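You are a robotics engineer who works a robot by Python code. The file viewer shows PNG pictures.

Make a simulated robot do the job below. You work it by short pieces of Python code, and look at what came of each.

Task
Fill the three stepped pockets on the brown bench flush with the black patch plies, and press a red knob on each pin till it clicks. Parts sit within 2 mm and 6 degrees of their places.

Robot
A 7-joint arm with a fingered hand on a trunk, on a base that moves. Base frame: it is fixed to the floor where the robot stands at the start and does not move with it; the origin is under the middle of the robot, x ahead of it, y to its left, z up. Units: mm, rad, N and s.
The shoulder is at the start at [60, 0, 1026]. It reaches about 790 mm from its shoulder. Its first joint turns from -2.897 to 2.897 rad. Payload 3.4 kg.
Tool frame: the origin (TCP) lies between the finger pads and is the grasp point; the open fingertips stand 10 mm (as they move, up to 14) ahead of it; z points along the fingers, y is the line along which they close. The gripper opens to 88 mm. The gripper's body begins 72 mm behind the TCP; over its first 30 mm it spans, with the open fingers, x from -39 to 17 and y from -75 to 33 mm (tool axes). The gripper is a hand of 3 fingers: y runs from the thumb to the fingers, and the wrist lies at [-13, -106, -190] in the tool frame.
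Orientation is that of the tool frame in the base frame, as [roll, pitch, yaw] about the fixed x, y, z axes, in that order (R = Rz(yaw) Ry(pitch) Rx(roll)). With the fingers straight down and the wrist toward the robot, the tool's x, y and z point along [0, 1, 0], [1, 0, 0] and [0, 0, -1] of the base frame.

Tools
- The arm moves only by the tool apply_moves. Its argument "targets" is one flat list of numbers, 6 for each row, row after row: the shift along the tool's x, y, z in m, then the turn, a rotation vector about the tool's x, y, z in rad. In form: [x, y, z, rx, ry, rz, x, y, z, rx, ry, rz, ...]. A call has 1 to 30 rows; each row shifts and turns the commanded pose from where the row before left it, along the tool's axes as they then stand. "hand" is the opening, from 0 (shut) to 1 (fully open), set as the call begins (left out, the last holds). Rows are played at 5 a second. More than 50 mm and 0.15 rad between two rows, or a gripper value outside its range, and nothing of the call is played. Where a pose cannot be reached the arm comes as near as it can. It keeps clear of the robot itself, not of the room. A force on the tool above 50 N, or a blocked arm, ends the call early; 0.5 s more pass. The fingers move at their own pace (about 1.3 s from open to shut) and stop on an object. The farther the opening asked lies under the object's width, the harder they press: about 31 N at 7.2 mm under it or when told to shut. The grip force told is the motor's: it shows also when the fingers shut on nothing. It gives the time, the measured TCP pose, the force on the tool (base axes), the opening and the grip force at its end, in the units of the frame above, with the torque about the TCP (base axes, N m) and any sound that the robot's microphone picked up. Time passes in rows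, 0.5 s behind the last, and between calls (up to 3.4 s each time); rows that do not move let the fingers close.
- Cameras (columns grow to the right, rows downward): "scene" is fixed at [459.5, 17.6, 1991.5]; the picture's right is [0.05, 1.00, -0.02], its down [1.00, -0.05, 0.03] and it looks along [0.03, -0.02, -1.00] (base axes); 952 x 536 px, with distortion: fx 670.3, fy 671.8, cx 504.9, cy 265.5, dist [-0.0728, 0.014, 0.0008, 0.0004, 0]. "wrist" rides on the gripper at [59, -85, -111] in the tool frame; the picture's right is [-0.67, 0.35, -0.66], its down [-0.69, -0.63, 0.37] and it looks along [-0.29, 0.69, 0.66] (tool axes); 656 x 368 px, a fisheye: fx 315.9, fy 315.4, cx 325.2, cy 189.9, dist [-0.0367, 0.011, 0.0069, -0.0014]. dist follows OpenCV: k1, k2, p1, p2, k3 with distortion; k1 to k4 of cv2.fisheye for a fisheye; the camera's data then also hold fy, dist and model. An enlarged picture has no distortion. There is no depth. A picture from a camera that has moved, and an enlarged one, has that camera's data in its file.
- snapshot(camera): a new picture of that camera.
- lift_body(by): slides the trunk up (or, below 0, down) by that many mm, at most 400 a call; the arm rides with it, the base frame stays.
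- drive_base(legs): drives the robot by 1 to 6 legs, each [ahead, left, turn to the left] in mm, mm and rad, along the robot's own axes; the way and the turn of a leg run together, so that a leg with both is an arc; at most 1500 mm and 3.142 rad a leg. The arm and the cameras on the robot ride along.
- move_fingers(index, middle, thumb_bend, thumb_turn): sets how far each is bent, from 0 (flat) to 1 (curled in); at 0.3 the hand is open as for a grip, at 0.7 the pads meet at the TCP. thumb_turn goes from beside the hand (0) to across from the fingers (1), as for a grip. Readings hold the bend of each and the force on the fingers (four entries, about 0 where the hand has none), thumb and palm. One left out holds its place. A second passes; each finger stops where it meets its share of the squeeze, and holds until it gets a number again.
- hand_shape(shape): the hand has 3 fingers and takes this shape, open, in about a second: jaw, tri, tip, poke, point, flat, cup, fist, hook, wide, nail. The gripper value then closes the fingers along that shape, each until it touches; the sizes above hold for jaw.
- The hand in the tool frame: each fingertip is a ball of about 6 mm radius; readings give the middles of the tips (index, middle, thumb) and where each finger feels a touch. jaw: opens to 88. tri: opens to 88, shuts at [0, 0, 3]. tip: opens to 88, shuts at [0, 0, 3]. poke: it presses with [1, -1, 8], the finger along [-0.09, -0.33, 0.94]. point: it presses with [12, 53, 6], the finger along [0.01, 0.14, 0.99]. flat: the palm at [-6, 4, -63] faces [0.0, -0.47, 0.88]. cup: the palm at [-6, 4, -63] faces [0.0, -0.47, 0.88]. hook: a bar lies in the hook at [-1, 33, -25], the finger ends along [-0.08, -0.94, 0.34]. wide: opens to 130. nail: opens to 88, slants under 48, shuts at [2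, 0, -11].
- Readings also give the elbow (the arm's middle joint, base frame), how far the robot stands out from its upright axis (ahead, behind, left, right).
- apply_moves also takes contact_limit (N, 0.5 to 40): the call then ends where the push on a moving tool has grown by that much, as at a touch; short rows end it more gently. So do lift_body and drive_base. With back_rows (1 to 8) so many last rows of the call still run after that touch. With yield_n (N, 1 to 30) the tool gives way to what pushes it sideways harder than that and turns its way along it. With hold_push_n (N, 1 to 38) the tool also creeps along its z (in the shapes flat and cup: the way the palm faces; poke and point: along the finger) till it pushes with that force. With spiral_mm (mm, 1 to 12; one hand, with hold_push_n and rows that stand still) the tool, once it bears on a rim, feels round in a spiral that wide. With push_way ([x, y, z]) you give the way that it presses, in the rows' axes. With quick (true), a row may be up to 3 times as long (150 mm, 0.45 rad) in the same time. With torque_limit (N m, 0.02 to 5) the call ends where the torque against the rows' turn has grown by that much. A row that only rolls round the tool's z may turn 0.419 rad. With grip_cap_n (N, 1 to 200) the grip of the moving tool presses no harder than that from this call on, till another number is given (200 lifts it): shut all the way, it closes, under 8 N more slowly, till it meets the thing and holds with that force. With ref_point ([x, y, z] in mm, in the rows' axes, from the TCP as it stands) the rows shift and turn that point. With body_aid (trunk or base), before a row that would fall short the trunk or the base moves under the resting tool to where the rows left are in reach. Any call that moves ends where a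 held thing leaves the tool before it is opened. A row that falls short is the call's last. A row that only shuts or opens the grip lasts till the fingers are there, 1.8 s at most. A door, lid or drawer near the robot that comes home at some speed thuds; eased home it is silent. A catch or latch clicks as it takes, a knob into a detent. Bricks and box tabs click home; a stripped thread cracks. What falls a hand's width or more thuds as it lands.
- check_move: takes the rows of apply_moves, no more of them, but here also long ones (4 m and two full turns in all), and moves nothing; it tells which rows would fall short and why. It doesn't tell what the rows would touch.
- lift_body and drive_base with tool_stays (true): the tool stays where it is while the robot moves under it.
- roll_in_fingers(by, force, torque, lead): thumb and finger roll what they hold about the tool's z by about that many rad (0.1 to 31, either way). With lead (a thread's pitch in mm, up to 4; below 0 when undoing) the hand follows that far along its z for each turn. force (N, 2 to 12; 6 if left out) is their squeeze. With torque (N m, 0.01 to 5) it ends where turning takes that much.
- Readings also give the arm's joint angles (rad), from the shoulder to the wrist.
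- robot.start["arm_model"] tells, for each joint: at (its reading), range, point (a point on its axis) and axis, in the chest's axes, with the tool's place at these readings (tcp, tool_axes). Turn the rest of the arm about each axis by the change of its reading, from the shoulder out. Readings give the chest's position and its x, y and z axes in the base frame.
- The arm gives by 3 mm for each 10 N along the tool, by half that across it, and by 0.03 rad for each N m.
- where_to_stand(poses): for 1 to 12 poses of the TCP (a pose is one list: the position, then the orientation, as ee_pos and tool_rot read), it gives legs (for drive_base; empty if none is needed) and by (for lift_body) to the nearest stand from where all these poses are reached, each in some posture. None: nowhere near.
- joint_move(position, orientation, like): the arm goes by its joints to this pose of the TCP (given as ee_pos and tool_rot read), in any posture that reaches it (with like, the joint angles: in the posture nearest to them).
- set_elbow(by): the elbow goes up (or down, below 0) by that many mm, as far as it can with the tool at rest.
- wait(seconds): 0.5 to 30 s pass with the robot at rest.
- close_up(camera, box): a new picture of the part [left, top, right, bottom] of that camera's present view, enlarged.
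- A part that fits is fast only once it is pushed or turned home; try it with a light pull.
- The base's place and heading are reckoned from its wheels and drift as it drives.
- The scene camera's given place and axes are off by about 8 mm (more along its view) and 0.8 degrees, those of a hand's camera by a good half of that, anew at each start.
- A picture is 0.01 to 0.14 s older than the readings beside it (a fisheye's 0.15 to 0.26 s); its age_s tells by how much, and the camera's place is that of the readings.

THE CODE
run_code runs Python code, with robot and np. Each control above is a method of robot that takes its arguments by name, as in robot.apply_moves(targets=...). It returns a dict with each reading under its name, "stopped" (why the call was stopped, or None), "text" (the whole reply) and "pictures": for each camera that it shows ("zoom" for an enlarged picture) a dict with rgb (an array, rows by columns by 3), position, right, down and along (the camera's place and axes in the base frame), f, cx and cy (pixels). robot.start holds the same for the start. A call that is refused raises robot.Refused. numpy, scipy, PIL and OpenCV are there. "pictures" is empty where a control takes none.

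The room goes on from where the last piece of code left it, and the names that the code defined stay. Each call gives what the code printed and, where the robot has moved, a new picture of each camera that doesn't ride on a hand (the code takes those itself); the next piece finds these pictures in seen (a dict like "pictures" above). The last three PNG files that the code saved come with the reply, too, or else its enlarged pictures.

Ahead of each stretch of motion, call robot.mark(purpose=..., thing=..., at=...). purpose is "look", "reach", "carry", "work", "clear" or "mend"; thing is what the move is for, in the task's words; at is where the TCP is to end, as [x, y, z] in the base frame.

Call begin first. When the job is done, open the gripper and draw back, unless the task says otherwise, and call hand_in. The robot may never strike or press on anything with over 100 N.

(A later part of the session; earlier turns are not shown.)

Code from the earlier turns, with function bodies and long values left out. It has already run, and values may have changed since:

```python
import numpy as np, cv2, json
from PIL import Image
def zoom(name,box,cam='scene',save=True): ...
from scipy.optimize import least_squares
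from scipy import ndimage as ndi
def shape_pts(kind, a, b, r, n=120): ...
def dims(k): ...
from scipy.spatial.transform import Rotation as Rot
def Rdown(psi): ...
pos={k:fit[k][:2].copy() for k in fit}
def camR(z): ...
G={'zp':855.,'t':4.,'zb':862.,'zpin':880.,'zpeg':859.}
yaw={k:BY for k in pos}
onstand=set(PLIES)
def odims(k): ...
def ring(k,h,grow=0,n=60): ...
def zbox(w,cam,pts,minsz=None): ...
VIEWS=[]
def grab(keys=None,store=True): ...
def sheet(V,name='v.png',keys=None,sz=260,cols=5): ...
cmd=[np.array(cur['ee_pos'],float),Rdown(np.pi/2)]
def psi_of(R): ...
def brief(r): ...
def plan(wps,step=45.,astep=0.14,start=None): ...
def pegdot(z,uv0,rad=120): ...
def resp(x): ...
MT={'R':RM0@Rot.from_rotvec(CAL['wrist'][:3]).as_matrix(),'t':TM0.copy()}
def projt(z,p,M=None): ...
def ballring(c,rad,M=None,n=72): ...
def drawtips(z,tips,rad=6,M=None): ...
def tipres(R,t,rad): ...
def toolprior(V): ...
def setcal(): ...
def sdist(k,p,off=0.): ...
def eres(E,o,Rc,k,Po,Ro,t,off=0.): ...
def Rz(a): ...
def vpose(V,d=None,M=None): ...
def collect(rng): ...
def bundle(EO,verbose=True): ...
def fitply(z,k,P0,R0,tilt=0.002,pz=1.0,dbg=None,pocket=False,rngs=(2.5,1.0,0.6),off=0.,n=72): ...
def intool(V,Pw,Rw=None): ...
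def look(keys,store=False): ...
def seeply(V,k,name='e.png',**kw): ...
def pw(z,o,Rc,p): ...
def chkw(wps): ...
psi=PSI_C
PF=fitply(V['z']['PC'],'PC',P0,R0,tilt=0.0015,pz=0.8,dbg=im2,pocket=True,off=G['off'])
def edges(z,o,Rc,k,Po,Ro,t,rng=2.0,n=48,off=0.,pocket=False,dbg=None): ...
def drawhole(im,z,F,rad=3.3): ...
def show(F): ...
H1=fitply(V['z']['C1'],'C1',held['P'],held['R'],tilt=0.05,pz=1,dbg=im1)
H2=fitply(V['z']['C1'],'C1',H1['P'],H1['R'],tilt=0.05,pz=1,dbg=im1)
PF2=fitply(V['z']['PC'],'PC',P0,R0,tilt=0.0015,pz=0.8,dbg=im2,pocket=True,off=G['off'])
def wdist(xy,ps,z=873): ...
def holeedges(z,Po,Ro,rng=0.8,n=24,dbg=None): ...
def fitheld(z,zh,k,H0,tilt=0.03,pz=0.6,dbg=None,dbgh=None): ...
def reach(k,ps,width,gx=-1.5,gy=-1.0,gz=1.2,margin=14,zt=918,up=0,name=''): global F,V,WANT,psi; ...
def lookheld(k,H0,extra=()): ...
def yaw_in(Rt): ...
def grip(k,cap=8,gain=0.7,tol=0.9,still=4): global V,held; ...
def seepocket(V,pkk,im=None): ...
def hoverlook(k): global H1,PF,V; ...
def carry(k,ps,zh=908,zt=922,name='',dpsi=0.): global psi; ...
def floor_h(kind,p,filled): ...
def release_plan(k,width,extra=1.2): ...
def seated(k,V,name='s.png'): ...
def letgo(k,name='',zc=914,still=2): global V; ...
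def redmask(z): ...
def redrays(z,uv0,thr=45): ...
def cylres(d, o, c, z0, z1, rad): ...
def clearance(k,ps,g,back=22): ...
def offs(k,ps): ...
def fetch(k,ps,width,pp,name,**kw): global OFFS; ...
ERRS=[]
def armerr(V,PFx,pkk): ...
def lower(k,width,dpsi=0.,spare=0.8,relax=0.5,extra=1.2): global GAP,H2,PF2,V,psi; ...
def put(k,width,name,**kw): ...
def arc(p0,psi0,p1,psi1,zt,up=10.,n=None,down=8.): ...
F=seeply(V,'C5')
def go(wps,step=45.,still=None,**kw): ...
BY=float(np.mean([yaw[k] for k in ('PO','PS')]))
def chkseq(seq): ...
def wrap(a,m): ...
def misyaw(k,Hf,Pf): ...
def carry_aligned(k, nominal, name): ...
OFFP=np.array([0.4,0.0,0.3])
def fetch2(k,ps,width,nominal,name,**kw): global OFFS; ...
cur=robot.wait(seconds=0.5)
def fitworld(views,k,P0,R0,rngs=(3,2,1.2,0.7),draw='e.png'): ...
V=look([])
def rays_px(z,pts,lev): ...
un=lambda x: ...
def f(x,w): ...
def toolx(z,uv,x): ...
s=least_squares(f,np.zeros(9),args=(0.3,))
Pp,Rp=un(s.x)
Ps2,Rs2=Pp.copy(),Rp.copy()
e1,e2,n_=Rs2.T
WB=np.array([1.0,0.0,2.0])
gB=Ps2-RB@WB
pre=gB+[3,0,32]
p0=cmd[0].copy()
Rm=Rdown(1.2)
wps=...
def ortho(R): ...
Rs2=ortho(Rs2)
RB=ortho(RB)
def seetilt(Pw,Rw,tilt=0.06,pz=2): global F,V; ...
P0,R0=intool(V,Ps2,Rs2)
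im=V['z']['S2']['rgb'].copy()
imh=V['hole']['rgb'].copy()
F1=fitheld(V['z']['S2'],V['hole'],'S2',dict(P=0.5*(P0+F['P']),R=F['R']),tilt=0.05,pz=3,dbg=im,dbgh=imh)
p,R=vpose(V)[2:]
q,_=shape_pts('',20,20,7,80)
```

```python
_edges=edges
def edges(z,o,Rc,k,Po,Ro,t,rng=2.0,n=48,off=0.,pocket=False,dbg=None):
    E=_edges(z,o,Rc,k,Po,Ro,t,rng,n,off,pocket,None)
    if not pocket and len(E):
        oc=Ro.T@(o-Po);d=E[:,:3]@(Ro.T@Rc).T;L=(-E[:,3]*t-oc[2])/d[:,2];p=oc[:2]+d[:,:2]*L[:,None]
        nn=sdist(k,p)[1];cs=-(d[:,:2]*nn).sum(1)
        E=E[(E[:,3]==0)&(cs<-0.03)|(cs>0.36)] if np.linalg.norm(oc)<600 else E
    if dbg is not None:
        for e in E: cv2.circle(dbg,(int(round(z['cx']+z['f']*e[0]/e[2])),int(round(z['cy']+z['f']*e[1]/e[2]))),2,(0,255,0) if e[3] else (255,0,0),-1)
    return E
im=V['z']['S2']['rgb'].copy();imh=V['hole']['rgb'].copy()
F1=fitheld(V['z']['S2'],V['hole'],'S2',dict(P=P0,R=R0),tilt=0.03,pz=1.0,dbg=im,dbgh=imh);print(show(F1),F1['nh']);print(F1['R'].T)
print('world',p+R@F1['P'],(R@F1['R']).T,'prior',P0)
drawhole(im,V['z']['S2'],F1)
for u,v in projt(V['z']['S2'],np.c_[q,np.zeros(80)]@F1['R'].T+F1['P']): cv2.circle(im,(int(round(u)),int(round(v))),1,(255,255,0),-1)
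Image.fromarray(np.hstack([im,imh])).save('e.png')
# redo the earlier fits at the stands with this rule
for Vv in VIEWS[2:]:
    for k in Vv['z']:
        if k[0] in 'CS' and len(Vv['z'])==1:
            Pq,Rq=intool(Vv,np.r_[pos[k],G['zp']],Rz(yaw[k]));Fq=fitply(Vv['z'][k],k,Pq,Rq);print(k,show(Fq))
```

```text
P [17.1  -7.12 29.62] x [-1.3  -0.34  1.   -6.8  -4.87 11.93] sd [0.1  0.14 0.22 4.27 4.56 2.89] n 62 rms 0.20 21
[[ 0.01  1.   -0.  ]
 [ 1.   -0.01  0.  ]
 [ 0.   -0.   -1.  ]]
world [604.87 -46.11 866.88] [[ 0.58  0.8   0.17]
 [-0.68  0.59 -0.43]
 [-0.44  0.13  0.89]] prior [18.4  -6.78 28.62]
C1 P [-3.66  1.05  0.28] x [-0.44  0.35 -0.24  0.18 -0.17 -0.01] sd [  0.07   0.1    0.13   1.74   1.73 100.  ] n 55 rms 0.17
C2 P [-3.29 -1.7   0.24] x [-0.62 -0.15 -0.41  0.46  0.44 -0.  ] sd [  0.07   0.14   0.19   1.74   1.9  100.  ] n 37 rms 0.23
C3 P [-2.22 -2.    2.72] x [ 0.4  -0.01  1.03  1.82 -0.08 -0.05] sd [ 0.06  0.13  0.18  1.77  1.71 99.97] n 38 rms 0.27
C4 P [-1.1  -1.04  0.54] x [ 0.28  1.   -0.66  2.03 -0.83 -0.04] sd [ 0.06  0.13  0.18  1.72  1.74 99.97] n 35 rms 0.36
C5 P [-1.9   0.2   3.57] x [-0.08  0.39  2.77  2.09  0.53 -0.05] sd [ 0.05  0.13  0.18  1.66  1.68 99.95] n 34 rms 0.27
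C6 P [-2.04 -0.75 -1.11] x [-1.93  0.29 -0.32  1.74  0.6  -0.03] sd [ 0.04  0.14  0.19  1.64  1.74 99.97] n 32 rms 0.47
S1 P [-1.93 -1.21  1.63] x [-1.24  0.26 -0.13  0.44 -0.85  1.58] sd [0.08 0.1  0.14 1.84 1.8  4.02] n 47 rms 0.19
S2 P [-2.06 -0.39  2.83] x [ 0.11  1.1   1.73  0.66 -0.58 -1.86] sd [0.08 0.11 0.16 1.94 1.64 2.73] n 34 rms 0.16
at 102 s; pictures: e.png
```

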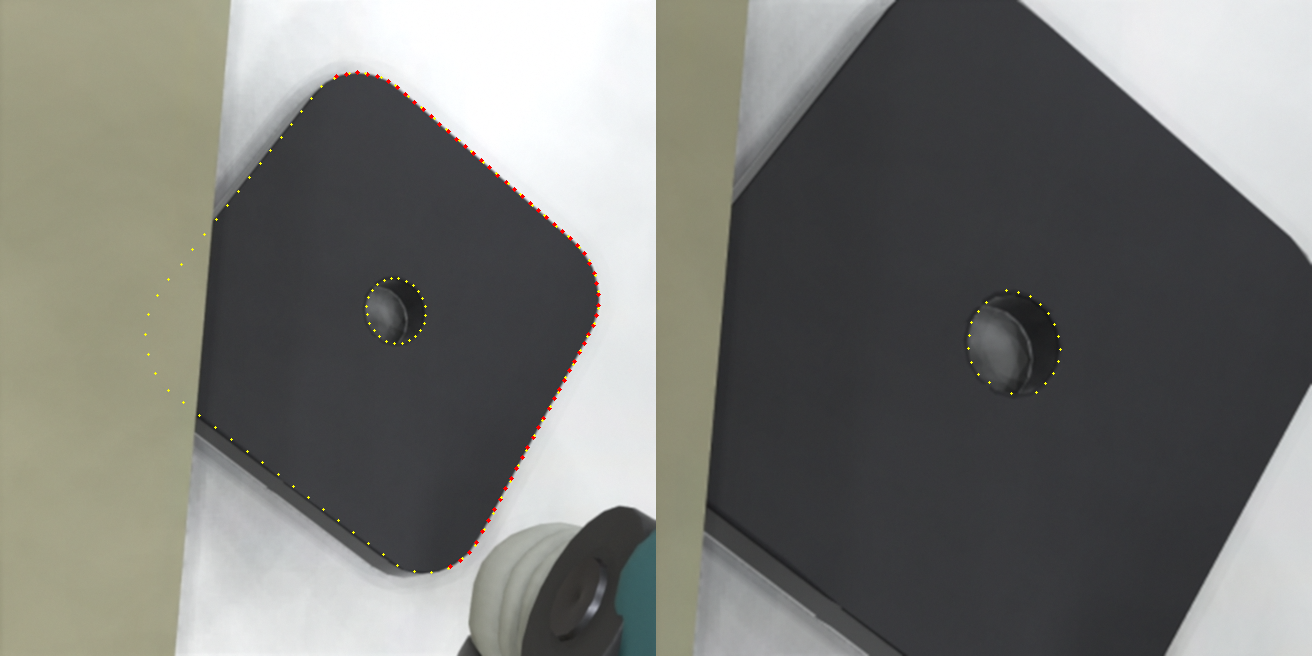

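```python
WB=np.array([0.5,-0.3,2.0])
d=R@(0.7*F1['P']+0.3*P0-WB);print(d)
gB=cmd[0]+d;print(gB)
r=go([(*(gB+[1.5,0,14]),RB,10),(*gB,RB,5)],contact_limit=4,still=2)
V=look([]);H0=dict(P=WB.copy(),R=F1['R']);V=lookheld('S2',H0)
im=V['z']['S2']['rgb'].copy();imh=V['hole']['rgb'].copy()
F2=fitheld(V['z']['S2'],V['hole'],'S2',H0,tilt=0.03,pz=0.7,dbg=im,dbgh=imh);print(F2 and show(F2));print(intool(V,Ps2)[0])
if F2: drawhole(im,V['z']['S2'],F2);print(F2['R'].T)
Image.fromarray(np.hstack([im,imh])).save('e.png');Image.fromarray(cv2.resize(V['full']['rgb'],None,fx=2,fy=2)).save('w.png')
```

```text
[ -3.49   1.23 -32.66]
[603.07 -44.04 868.82]
t 104.3 pos [602.9, -44.7, 869.4] rot [2.952, 0.437, 2.421] F [-0.6, -0.6, 1.4] gap 51.0 gf 0.0 tips [[5.9, 31.2, 2.6], [-9.8, 31.3, 2.8], [0.8, -31.9, 2.9]] q [0.501, 0.213, 0.143, 2.384, 1.785, 0.628, -3.021] elbow [284.1, -49.2, 1274.1] chestz 1026 stop None | ['mean force: [-0.11, -0.28, 0.91]', 'finger forces: [0.1, 0.0, 0.0, 0.0, 1.4, 0.0]', 'touch: [-, -, [2.5, -35.7, 10.5]]', "joints allow a turn about the tool's z of: [0.0, -3.316]"]
   err [-0.17 -0.66  0.58] mrad [-3.41 -1.64  4.17]
P [ 0.61 -0.9   1.69] x [  0.11  -0.6   -0.31   6.52  -3.67 -15.54] sd [0.13 0.19 0.24 3.67 3.59 3.76] n 52 rms 0.26
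[0.25 0.08 2.65]
[[-0.01  1.   -0.01]
 [ 1.    0.01 -0.01]
 [-0.01 -0.01 -1.  ]]
at 104 s; pictures: scene, e.png, w.png
```

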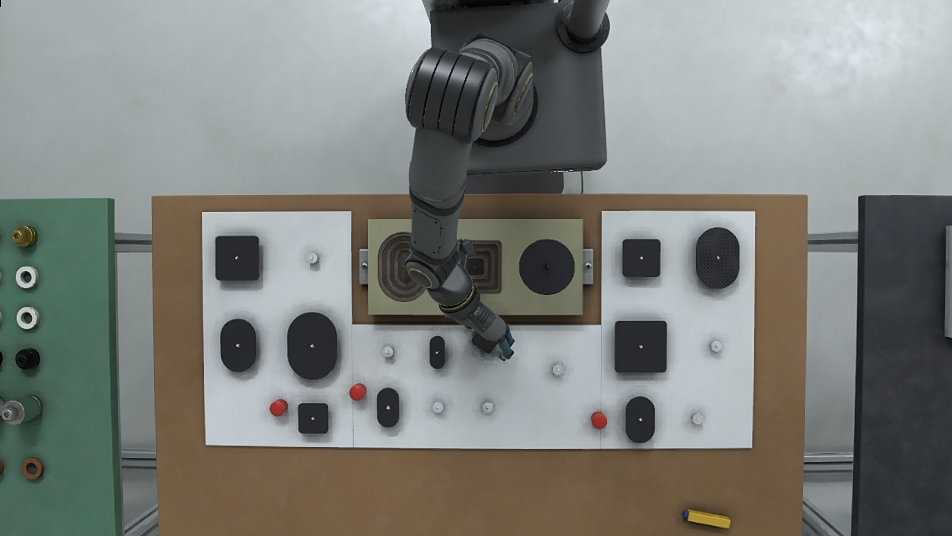

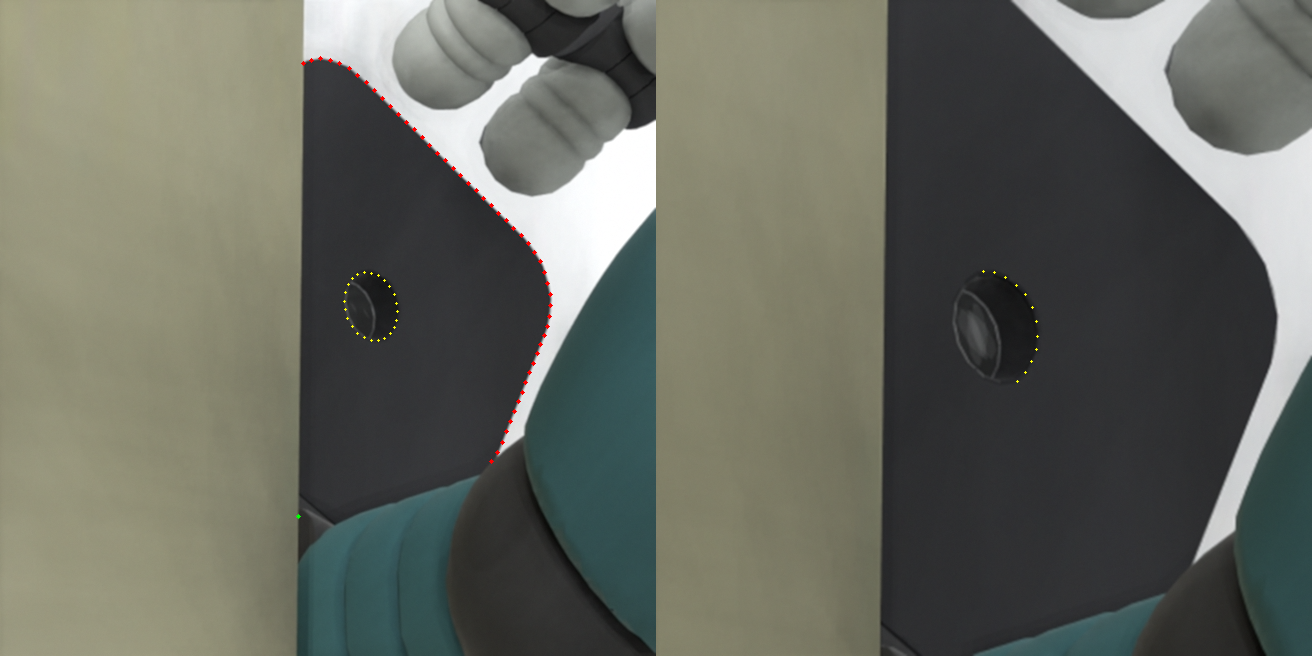

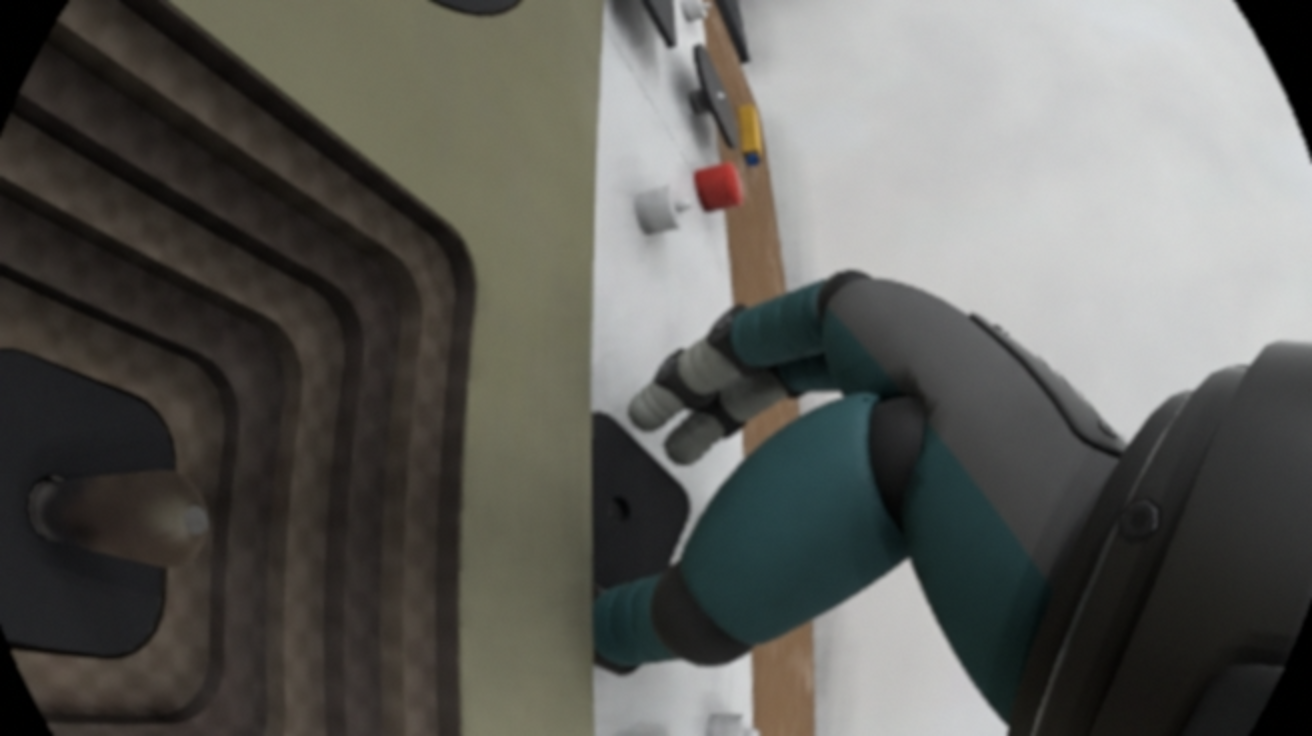

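```python
r=go([],still=6,hand=0.0,grip_cap_n=6.5)
V=lookheld('S2',F2)
im=V['z']['S2']['rgb'].copy();imh=V['hole']['rgb'].copy()
F3=fitheld(V['z']['S2'],V['hole'],'S2',F2,tilt=0.05,pz=1.0,dbg=im,dbgh=imh);print(F3 and show(F3))
if F3: drawhole(im,V['z']['S2'],F3);print(F3['R'].T)
Image.fromarray(np.hstack([im,imh])).save('e.png')
```

```text
t 106.4 pos [603.1, -44.7, 869.1] rot [2.95, 0.437, 2.418] F [0.5, 0.8, -0.2] gap 35.0 gf 6.3 tips [[4.1, 23.7, 4.3], [-10.0, 22.7, 3.4], [0.2, -26.0, 2.4]] q [0.501, 0.215, 0.143, 2.384, 1.787, 0.63, -3.023] elbow [284.6, -50.6, 1272.4] chestz 1026 stop None | ['mean force: [-0.08, -0.05, 0.36]', 'finger forces: [3.5, 2.6, 0.0, 0.0, 5.9, 0.1]', 'touch: [[5.4, 18.9, 3.3], [-10.4, 18.5, 3.4], [0.7, -21.8, 2.0]]', "joints allow a turn about the tool's z of: [0.0, -3.316]"]
   err [ 0.03 -0.66  0.28] mrad [-2.05 -2.84  2.01]
P [ 0.66 -2.01  0.82] x [  0.06  -1.11  -0.87 -22.65  22.31  -7.46] sd [0.15 0.22 0.29 3.57 4.18 4.22] n 43 rms 0.34
[[-0.01  1.    0.01]
 [ 1.    0.01  0.02]
 [ 0.02  0.02 -1.  ]]
at 106 s; pictures: scene, e.png
```

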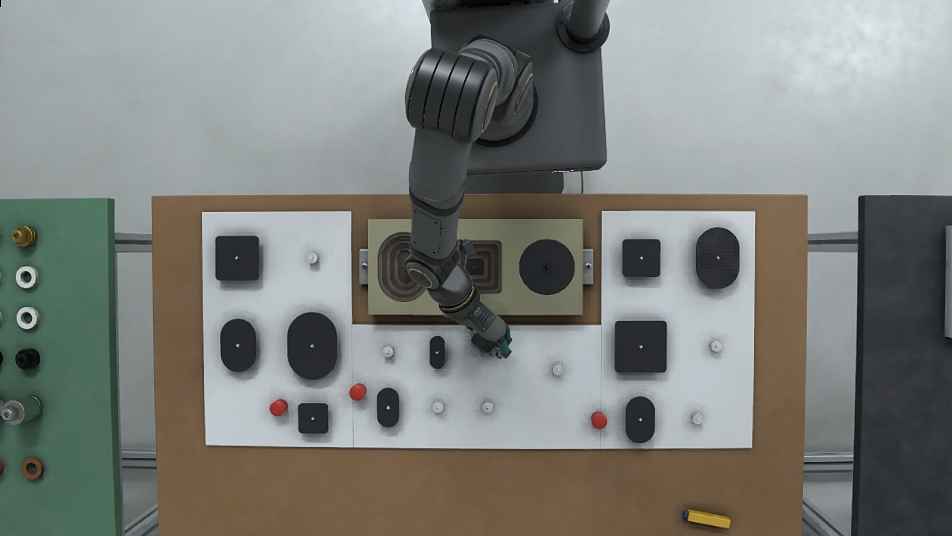

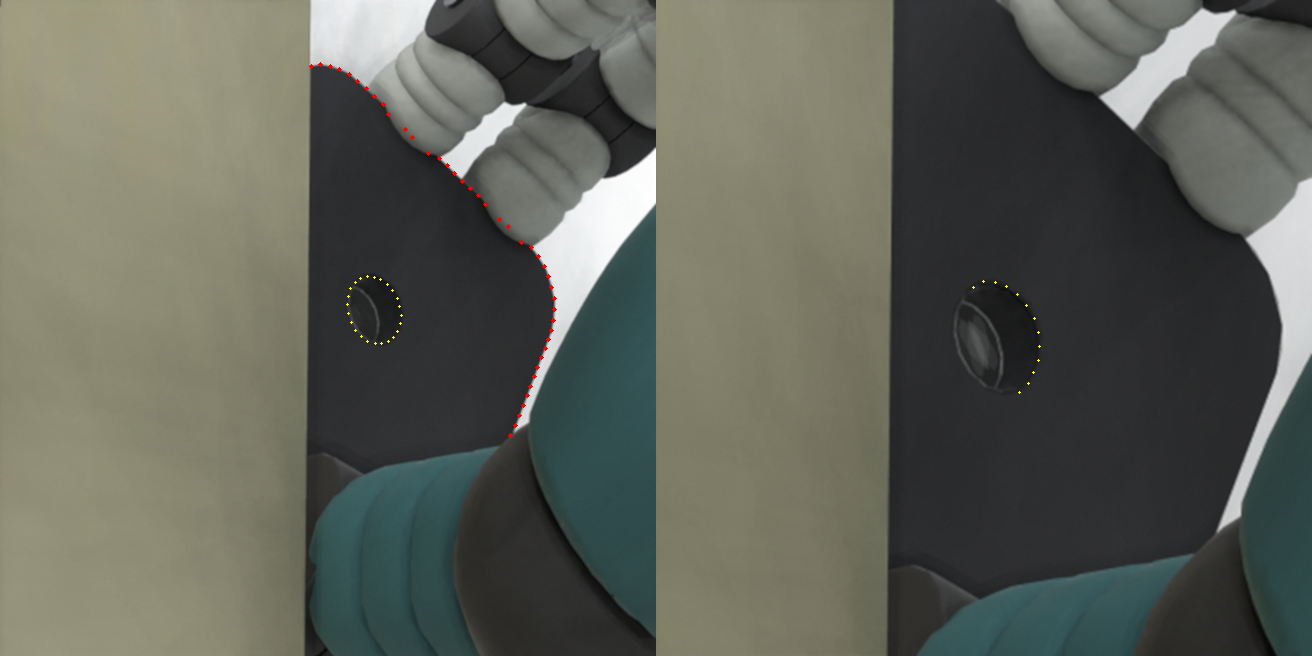

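```python
held=F3;onstand.discard('S2');k='S2'
nominal=np.pi+BY
Rp_=Rdown(nominal).T@Rz(yaw['PS']);m=wrap(yaw_in(held['R'])-yaw_in(Rp_),np.pi/2);print(np.degrees(m))
ps=nominal+m
tgt=np.r_[pos['PS'],909]-Rdown(ps)@np.r_[held['P'][:2],0]-np.r_[OFFP[:2],0]
mid=Rot.from_matrix([RB,Rdown(2.6)])
wps=[(*(cmd[0]+[2,0,10]),RB),(*(cmd[0]+[2,0,32]),mid.mean([0.75,0.25]).as_matrix()),(585,-48,924,Rdown(2.65)),(*(tgt+[12,2,12]),Rdown(ps-0.05)),(*(tgt+[0,0,6]),ps),(*tgt,ps)]
c=chkw(wps+[(*(tgt-[0,0,30]),ps)]);print(c);assert c.startswith('every')
robot.mark(purpose='carry',thing='second square patch ply',at=[float(tgt[0]),float(tgt[1]),882.])
go(wps,still=2);psi=ps
hoverlook('S2');print('left over the pin %.2f deg'%np.degrees(misyaw('S2',H1,PF)))
```

```text
0.7763908141862518
every row is in reach
t 108.9 pos [480.3, -55.5, 910.0] rot [3.141, -0.001, 3.108] F [0.4, 0.6, -0.7] gap 34.9 gf 6.3 tips [[4.8, 21.5, 3.7], [-10.0, 22.7, 3.4], [0.2, -26.0, 2.4]] q [0.522, 0.124, 0.04, 2.171, 0.607, 1.229, -2.339] elbow [264.0, -39.8, 1280.0] chestz 1026 stop None | ['mean force: [-0.15, -0.35, 0.15]', 'finger forces: [4.0, 2.1, 0.1, 0.0, 6.1, 0.0]', 'touch: [[4.9, 19.3, 3.6], [-10.3, 19.0, 2.6], [0.5, -21.2, 2.0]]', "joints allow a turn about the tool's z of: [0.873, -2.443]"]
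   err [-1.01 -0.73  1.  ] mrad [0.63 0.98 4.31]
ply P [ 0.53 -1.35  1.39] x [ -0.14   0.66   0.57 -38.4    6.57 -10.86] sd [0.14 0.18 0.26 4.73 4.96 4.69] n 29 rms 0.80 nh 23
pocket P [ 0.1  -2.46 28.1 ] x [ 0.51 -0.77 -0.76  2.33  1.07  1.33] sd [0.02 0.03 0.05 0.84 1.   0.55] n 91 rms 0.24
pin - hole (base) [  0.34  -1.1  -26.72]
left over the pin 0.48 deg
at 109 s; pictures: scene, e.png
```

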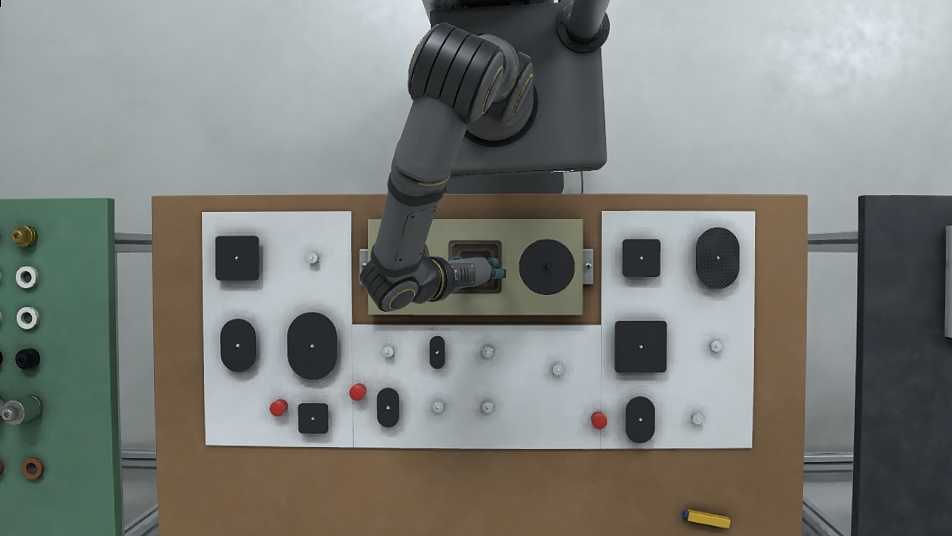

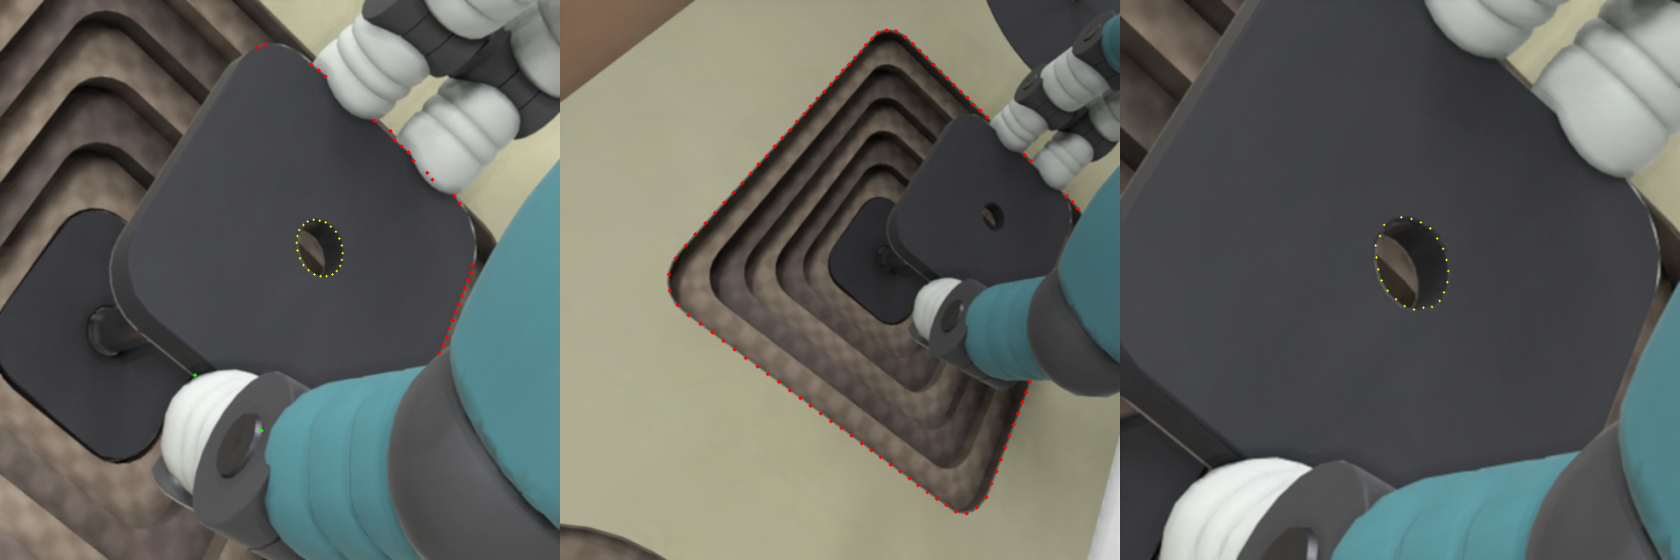

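```python
def topedges(z,k,Po,Ro,rng=0.7,n=160,dbg=None,tips=None,M=None):
    a,b,r=dims(k);p,nn=shape_pts('',a,b,r-1e-6,n)
    rgb=z['rgb'].astype(float);Hh,Ww=rgb.shape[:2];out=[]
    P3=np.c_[p,np.zeros(n)]@Ro.T+Po;N3=np.c_[nn,np.zeros(n)]@Ro.T;T3=np.c_[-nn[:,1],nn[:,0],np.zeros(n)]@Ro.T
    uv=projt(z,P3);tg=projt(z,P3+0.1*T3)-uv;tg/=np.linalg.norm(tg,axis=1)[:,None]
    nv=np.c_[tg[:,1],-tg[:,0]];ou=projt(z,P3+0.1*N3)-uv;nv*=np.sign((nv*ou).sum(1))[:,None]
    c=(P3-MT['t'])@MT['R']
    for i in range(n):
        if tips is not None:
            dr=(P3[i]-MT['t']);dr/=np.linalg.norm(dr)
            if min(np.linalg.norm(np.cross(np.array(t)-MT['t'],dr))-rd for t,rd in zip(tips,(6.3,6.3,8.)))<0: continue
        L=max(rng*z['f']/c[i,2],3.);s=np.arange(-L-8,L+8.01,0.25);q=uv[i]+s[:,None]*nv[i]
        if q.min()<5 or q[:,0].max()>Ww-6 or q[:,1].max()>Hh-6: continue
        v=np.array([np.mean([ndi.map_coordinates(rgb[...,ch],(q+j*tg[i]).T[::-1],order=1) for j in(-3,-1.5,0,1.5,3)],0) for ch in range(3)])
        ci=v[:,:16].mean(1)
        if ci.mean()>105 or ci[0]-ci[2]>1 or ci[1]-ci[0]>8 or np.abs(v[:,:16]-ci[:,None]).max()>5: continue
        dv=ndi.gaussian_filter1d(v,4,axis=1,order=1)*4
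        d=np.sqrt(dv.mean(0)**2+4*(dv[0]-dv[2])**2);d[:30]=0;d[-30:]=0
        th=max(1.1,0.3*d.max())
        js=[j for j in range(31,len(s)-31) if d[j]>=th and d[j]>=d[j-1] and d[j]>d[j+1]]
        if not js: continue
        j=js[0];co=v[:,min(j+20,len(s)-1)]
        if co[1]-co[0]>20: continue
        dj=0.5*(d[j-1]-d[j+1])/(d[j-1]-2*d[j]+d[j+1]-1e-12);e=uv[i]+(s[j]+0.25*dj)*nv[i]
        out.append([(e[0]-z['cx'])/z['f'],(e[1]-z['cy'])/z['f'],1,0])
        if dbg is not None: cv2.circle(dbg,(int(round(e[0])),int(round(e[1]))),1,(255,0,0),-1)
    out=np.array(out).reshape(-1,4);out[:,:3]/=np.linalg.norm(out[:,:3],axis=1)[:,None];return out
def fittop(z,zh,k,H0,tilt=0.025,pz=0.6,dbg=None,dbgh=None,tips=None,rngs=(1.6,0.9,0.55)):
    x=np.zeros(6);o,Rc=MT['t'],MT['R']
    un=lambda x:(H0['P']+x[:3],H0['R']@Rot.from_rotvec(x[3:]/1000).as_matrix())
    for it,rng in enumerate(rngs):
        last=it==len(rngs)-1
        E=topedges(z,k,*un(x),rng=rng,dbg=dbg if last else None,tips=tips)
        Eh=holeedges(zh,*un(x),rng=max(0.4,rng*0.8),dbg=dbgh if last else None) if zh is not None else np.zeros((0,3))
        if len(E)+len(Eh)<10: return None
        def f(x):
            Po,Ro=un(x)
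            e=eres(E,o,Rc,k,Po,Ro,G['t'],x[6-6]*0-0.05)/(7e-4 if it else 2e-3) if len(E) else np.zeros(0)
            oc=Ro.T@(o-Po);d=Eh@(Ro.T@Rc).T;p=oc[:2]+d[:,:2]*(-oc[2]/d[:,2])[:,None]
            e=np.r_[e,(np.linalg.norm(p,axis=1)-3.52)/(0.1 if it else 0.3)]
            return np.r_[np.sign(e)*np.sqrt(np.log1p(e*e)),x[:2]/3,x[2]/pz,x[3:5]/(1000*tilt),x[5]/100]
        s=least_squares(f,x);x=s.x
    Pp,Rp=un(x)
    return dict(P=Pp,R=Rp,sd=np.sqrt(np.diag(np.linalg.inv(s.jac.T@s.jac))),n=len(E),nh=len(Eh),rms=np.median(np.abs(s.fun[:-6])),x=x)
im=V['z']['S2']['rgb'].copy();imh=V['hole']['rgb'].copy()
Ht=fittop(V['z']['S2'],V['hole'],'S2',held,dbg=im,dbgh=imh,tips=cur['fingertips']);print(show(Ht),Ht['nh']);print(Ht['R'].T,np.degrees(misyaw('S2',Ht,PF)))
Image.fromarray(cv2.resize(np.clip(im*1.6,0,255).astype(np.uint8),None,fx=1.6,fy=1.6)).save('e.png')
```

```text
P [ 0.78 -1.88  0.68] x [  0.12   0.13  -0.14 -31.05  20.96  -0.02] sd [0.09 0.16 0.21 3.21 2.92 2.05] n 88 rms 0.34 21
[[-0.01  1.    0.04]
 [ 1.    0.01  0.05]
 [ 0.05  0.04 -1.  ]] -0.11257212526376488
at 109 s; pictures: e.png
```

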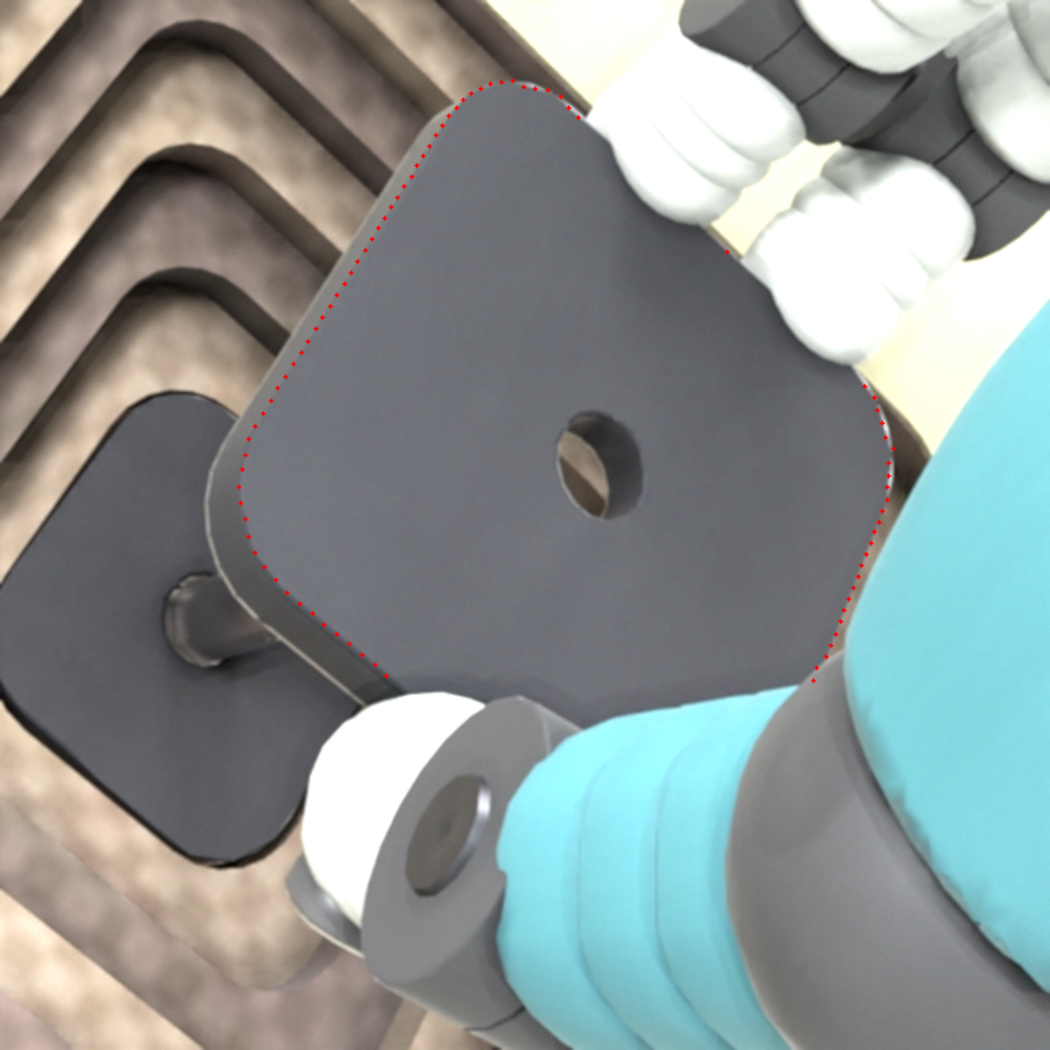

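```python
def alignQ(k,Hf,Pf,level=0.8,turn=1.0):
    m={'S':np.pi/2,'O':np.pi}[k[0]]
    best=min((Rot.from_matrix(Pf['R']@Rz(j*m)@Hf['R'].T).as_rotvec() for j in range(4)),key=np.linalg.norm)
    if np.hypot(*best[:2])<0.02: level=0
    return Rot.from_rotvec(best*[level,level,turn]).as_matrix(),best
def lower2(k,width,spare=1.2,relax=0.3,extra=1.2,level=0.8):
    global psi,V,H2,PF2,GAP
    pkk='P'+k[0];R=vpose(V)[3];e0=armerr(V,PF,pkk)
    Q,rv=alignQ(k,H1,PF,level);print('turn by (deg, tool axes)',np.degrees(rv))
    mid=H1['P']-H1['R'][:,2]*2
    d=R@(PF['P']-Q@mid)+relax*(e0-OFFP)
    GAP,need=release_plan(k,width,extra)
    Rn=cmd[1]@Q
    need+=0.6*max(-(Rn@np.array([x_,y_,0]))[2] for x_,y_ in((5,GAP/2+6),(-9,GAP/2+6),(0,-GAP/2-7)))
    print('gap %.1f tcp over block %.1f'%(GAP,need))
    a=cmd[0]+np.r_[d[:2],-2];b=np.r_[a[:2],G['zb']+need+spare-0.4]
    r=go([(*a,Rn,5),(*b,Rn,5)],contact_limit=5,still=1);psi=psi_of(Rn)
    V=lookheld(k,H1,[pkk]);im2=V['z'][pkk]['rgb'].copy();PF2=seepocket(V,pkk,im2);print('pocket',show(PF2))
    im=V['z'][k]['rgb'].copy();H2=fittop(V['z'][k],None,k,H1,dbg=im,tips=cur['fingertips'],tilt=0.015,pz=0.4,rngs=(1.2,0.8,0.55))
    if H2: print('ply',show(H2),'left (deg)',np.degrees(alignQ(k,H2,PF2)[1]))
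    ERRS.append((k,e0,armerr(V,PF2,pkk)));print('arm err',*ERRS[-1])
    Image.fromarray(np.hstack([im,im2])).save('d.png')
    return r
def put2(k,width,name,tol=0.7,**kw):
    r=lower2(k,width,**kw)
    assert r['stopped'] is None and np.linalg.norm(r['force'])<4.5
    assert np.linalg.norm((PF2['P']-H1['P'])[:2])<2.2
    assert H2 and abs(np.degrees(misyaw(k,H2,PF2)))<tol
    letgo(k,name)
def letgo(k,name='',zc=914,still=2):
    global V
    robot.mark(purpose='clear',thing=name,at=[float(cmd[0][0]),float(cmd[0][1]),float(zc)])
    go([],still=still,hand=min(1,GAP/(130 if cur['shape']=='wide' else 88)))
    go([(*(cmd[0]+[0,0,8]),cmd[1]),(*cmd[0][:2],zc,psi)])
    V=look(['P'+k[0]],False);seated(k,V)
H1=Ht
put2('S2',40,'second square patch ply',tol=1.2)
```

```text
turn by (deg, tool axes) [-2.18  2.71  0.16]
gap 46.2 tcp over block 1.7
t 110.6 pos [482.7, -56.1, 884.4] rot [3.116, -0.038, 3.098] F [-0.7, -0.4, 0.7] gap 35.7 gf 6.5 tips [[4.7, 21.7, 2.8], [-9.2, 22.4, 3.3], [1.1, -26.2, 1.8]] q [0.527, 0.229, 0.038, 2.155, 0.623, 1.196, -2.367] elbow [287.1, -55.7, 1272.7] chestz 1026 stop None | ['finger forces: [3.9, 1.3, 0.0, 0.1, 6.3, 0.0]', 'touch: [[5.5, 17.8, 3.4], [-8.8, 17.8, 2.3], [0.9, -21.4, 1.5]]', "joints allow a turn about the tool's z of: [0.873, -2.443]"]
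   err [ 0.92 -0.87  0.61] mrad [-4.76  0.32 -3.3 ]
pocket P [ 1.46 -2.24  2.96] x [ 0.48 -1.01 -0.01  0.29  0.65 -0.26] sd [0.02 0.03 0.05 0.73 0.96 0.52] n 84 rms 0.25
ply P [ 0.93 -2.04  1.  ] x [  0.15  -0.17   0.32  86.24 -32.79 -18.62] sd [0.1  0.18 0.24 3.16 3.19 2.42] n 86 rms 0.62 left (deg) [ 1.46 -4.27 -1.44]
arm err S2 [-0.1   0.45  0.35] [0.85 0.56 0.42]
Traceback (most recent call last):
  File "code60", line 37, in <module>
    put2('S2',40,'second square patch ply',tol=1.2)
    ~~~~^^^^^^^^^^^^^^^^^^^^^^^^^^^^^^^^^^^^^^^^^^^
  File "code60", line 28, in put2
    assert H2 and abs(np.degrees(misyaw(k,H2,PF2)))<tol
           ^^^^^^^^^^^^^^^^^^^^^^^^^^^^^^^^^^^^^^^^^^^^
AssertionError
at 111 s; pictures: scene, d.png
```

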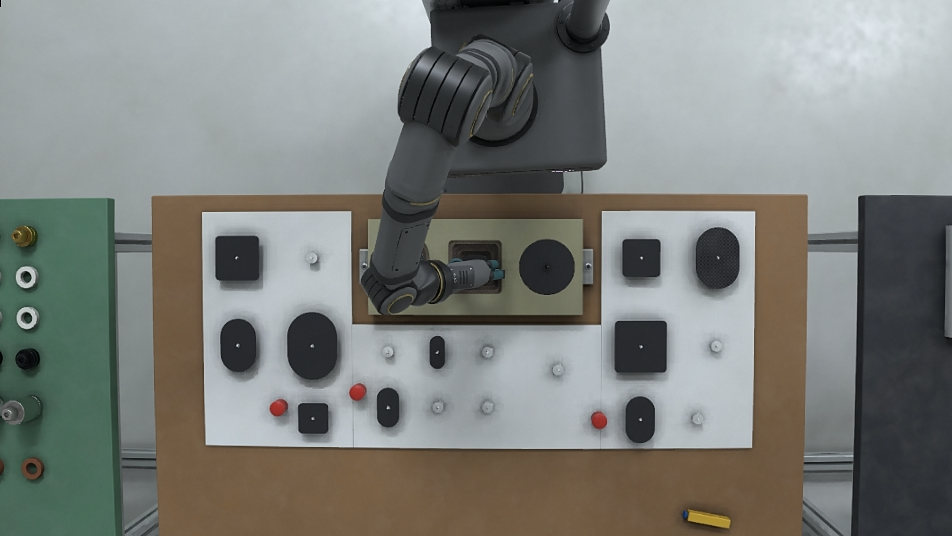

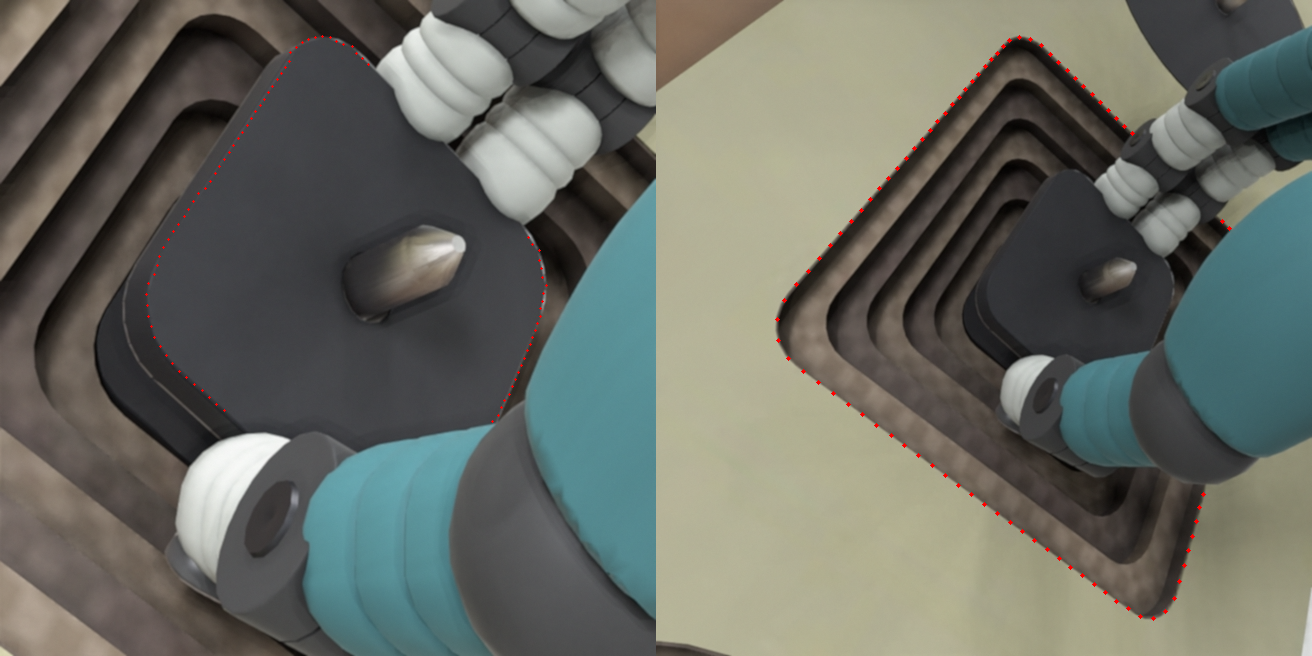

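```python
im=V['z']['S2']['rgb'].copy();H2b=fittop(V['z']['S2'],None,'S2',H2,dbg=im,tips=cur['fingertips'],tilt=0.05,pz=0.8,rngs=(0.9,0.6,0.5));print(show(H2b),np.degrees(alignQ('S2',H2b,PF2)[1]),np.degrees(misyaw('S2',H2b,PF2)))
print(H2b['R'].T)
q,_=shape_pts('',20,20,7,80);im=cv2.resize(np.clip(im*1.8,0,255).astype(np.uint8),None,fx=1.6,fy=1.6)
for lv,col in((0,(255,255,0)),(-3.9,(0,255,0))):
    for u,v in (projt(V['z']['S2'],np.c_[q,np.full(80,lv)]@H2b['R'].T+H2b['P'])+0.5)*1.6-0.5: cv2.circle(im,(int(round(u)),int(round(v))),1,col,-1)
Image.fromarray(im).save('e.png')
```

```text
P [ 0.87 -1.9   1.22] x [-0.06  0.14  0.22  4.53 -5.17  1.05] sd [0.12 0.21 0.28 3.53 3.44 2.48] n 86 rms 0.58 [ 1.76 -4.52 -1.38] 1.3868856260013407
[[-0.03  1.   -0.  ]
 [ 1.    0.03 -0.04]
 [-0.04 -0.   -1.  ]]
at 111 s; pictures: e.png
```

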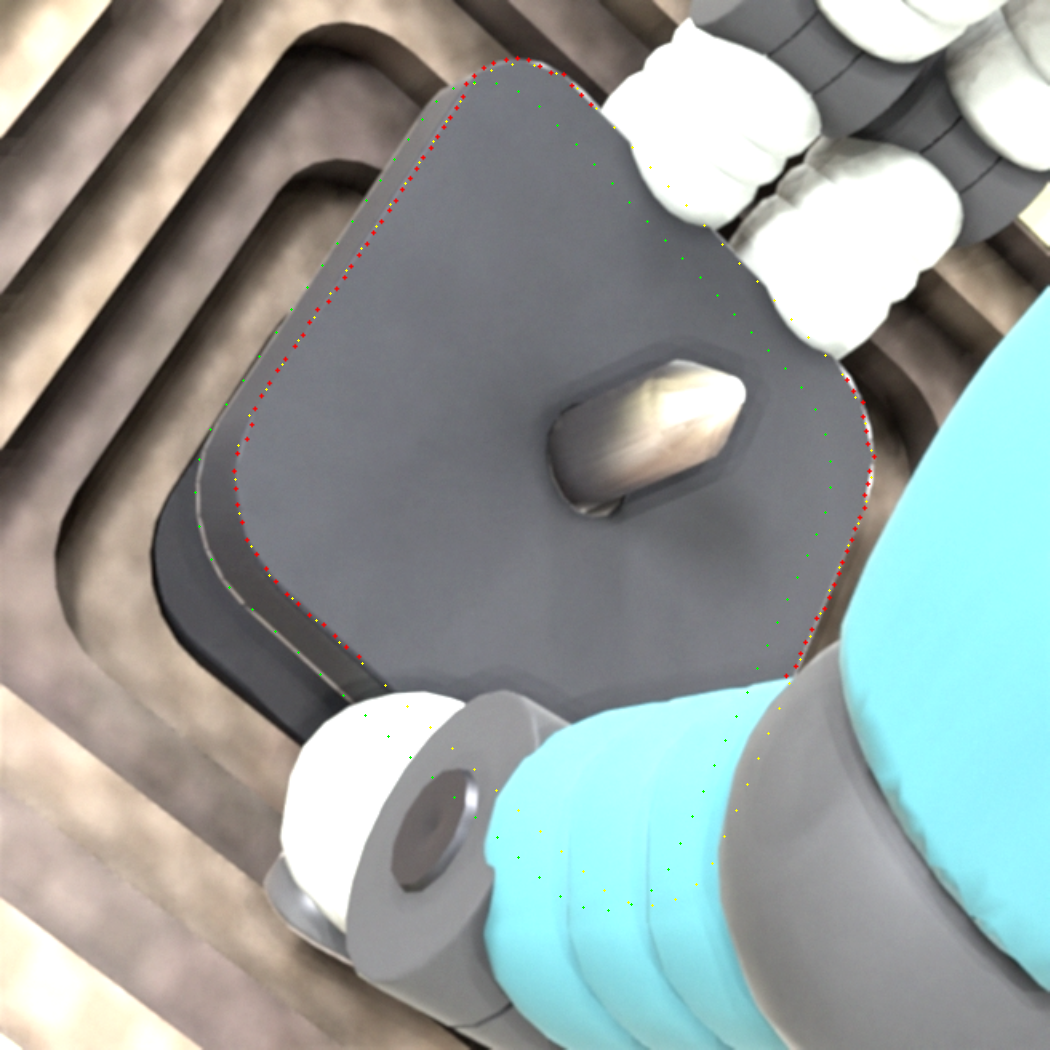

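```python
def trim(k,Hf,level=0.6):
    global psi,V,H2,PF2
    pkk='P'+k[0]
    Q,rv=alignQ(k,Hf,PF2,level);mid=Hf['P']-Hf['R'][:,2]*2
    sh=cmd[1]@(mid-Q@mid);Rn=cmd[1]@Q
    go([(*(cmd[0]+sh),Rn)],still=2);psi=psi_of(Rn)
    V=lookheld(k,Hf,[pkk]);im2=V['z'][pkk]['rgb'].copy();PF2=seepocket(V,pkk,im2);print('pocket',show(PF2))
    im=V['z'][k]['rgb'].copy();H2=fittop(V['z'][k],None,k,Hf,dbg=im,tips=cur['fingertips'],tilt=0.03,pz=0.4,rngs=(1.2,0.8,0.55))
    if H2: print('ply',show(H2),'left (deg)',np.degrees(alignQ(k,H2,PF2)[1]))
    Image.fromarray(np.hstack([im,im2])).save('d.png')
trim('S2',H2b)
assert abs(np.degrees(misyaw('S2',H2,PF2)))<1.0
letgo('S2','second square patch ply')
```

```text
t 111.8 pos [481.3, -56.3, 883.9] rot [3.134, 0.006, 3.123] F [-0.6, -0.6, -0.2] gap 35.5 gf 6.4 tips [[4.7, 21.7, 2.8], [-9.2, 22.4, 3.3], [0.2, -26.1, 2.7]] q [0.529, 0.199, 0.042, 2.185, 0.625, 1.168, -2.414] elbow [280.0, -56.1, 1272.7] chestz 1026 stop None | ['mean force: [-0.88, -0.23, 0.08]', 'finger forces: [4.3, 1.8, 0.1, 0.0, 6.4, 0.0]', 'touch: [[4.9, 17.0, 3.1], [-9.3, 19.3, 2.2], [-0.5, -21.3, 3.0]]', "joints allow a turn about the tool's z of: [0.873, -2.443]"]
   err [-0.28 -1.16  0.09] mrad [-4.62  4.09 -1.66]
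pocket P [ 0.67 -2.01  1.5 ] x [ 0.21 -1.57 -1.07  1.19  1.12 -0.13] sd [0.02 0.03 0.05 0.76 0.93 0.51] n 84 rms 0.23
ply P [ 0.23 -1.84  1.15] x [-0.64  0.07 -0.08 12.86 -2.91 23.4 ] sd [0.12 0.18 0.25 3.54 3.25 2.41] n 86 rms 0.59 left (deg) [ 0.87 -2.74  1.46]
Traceback (most recent call last):
  File "code62", line 12, in <module>
    assert abs(np.degrees(misyaw('S2',H2,PF2)))<1.0
           ^^^^^^^^^^^^^^^^^^^^^^^^^^^^^^^^^^^^^^^^
AssertionError
at 112 s; pictures: scene, d.png
```

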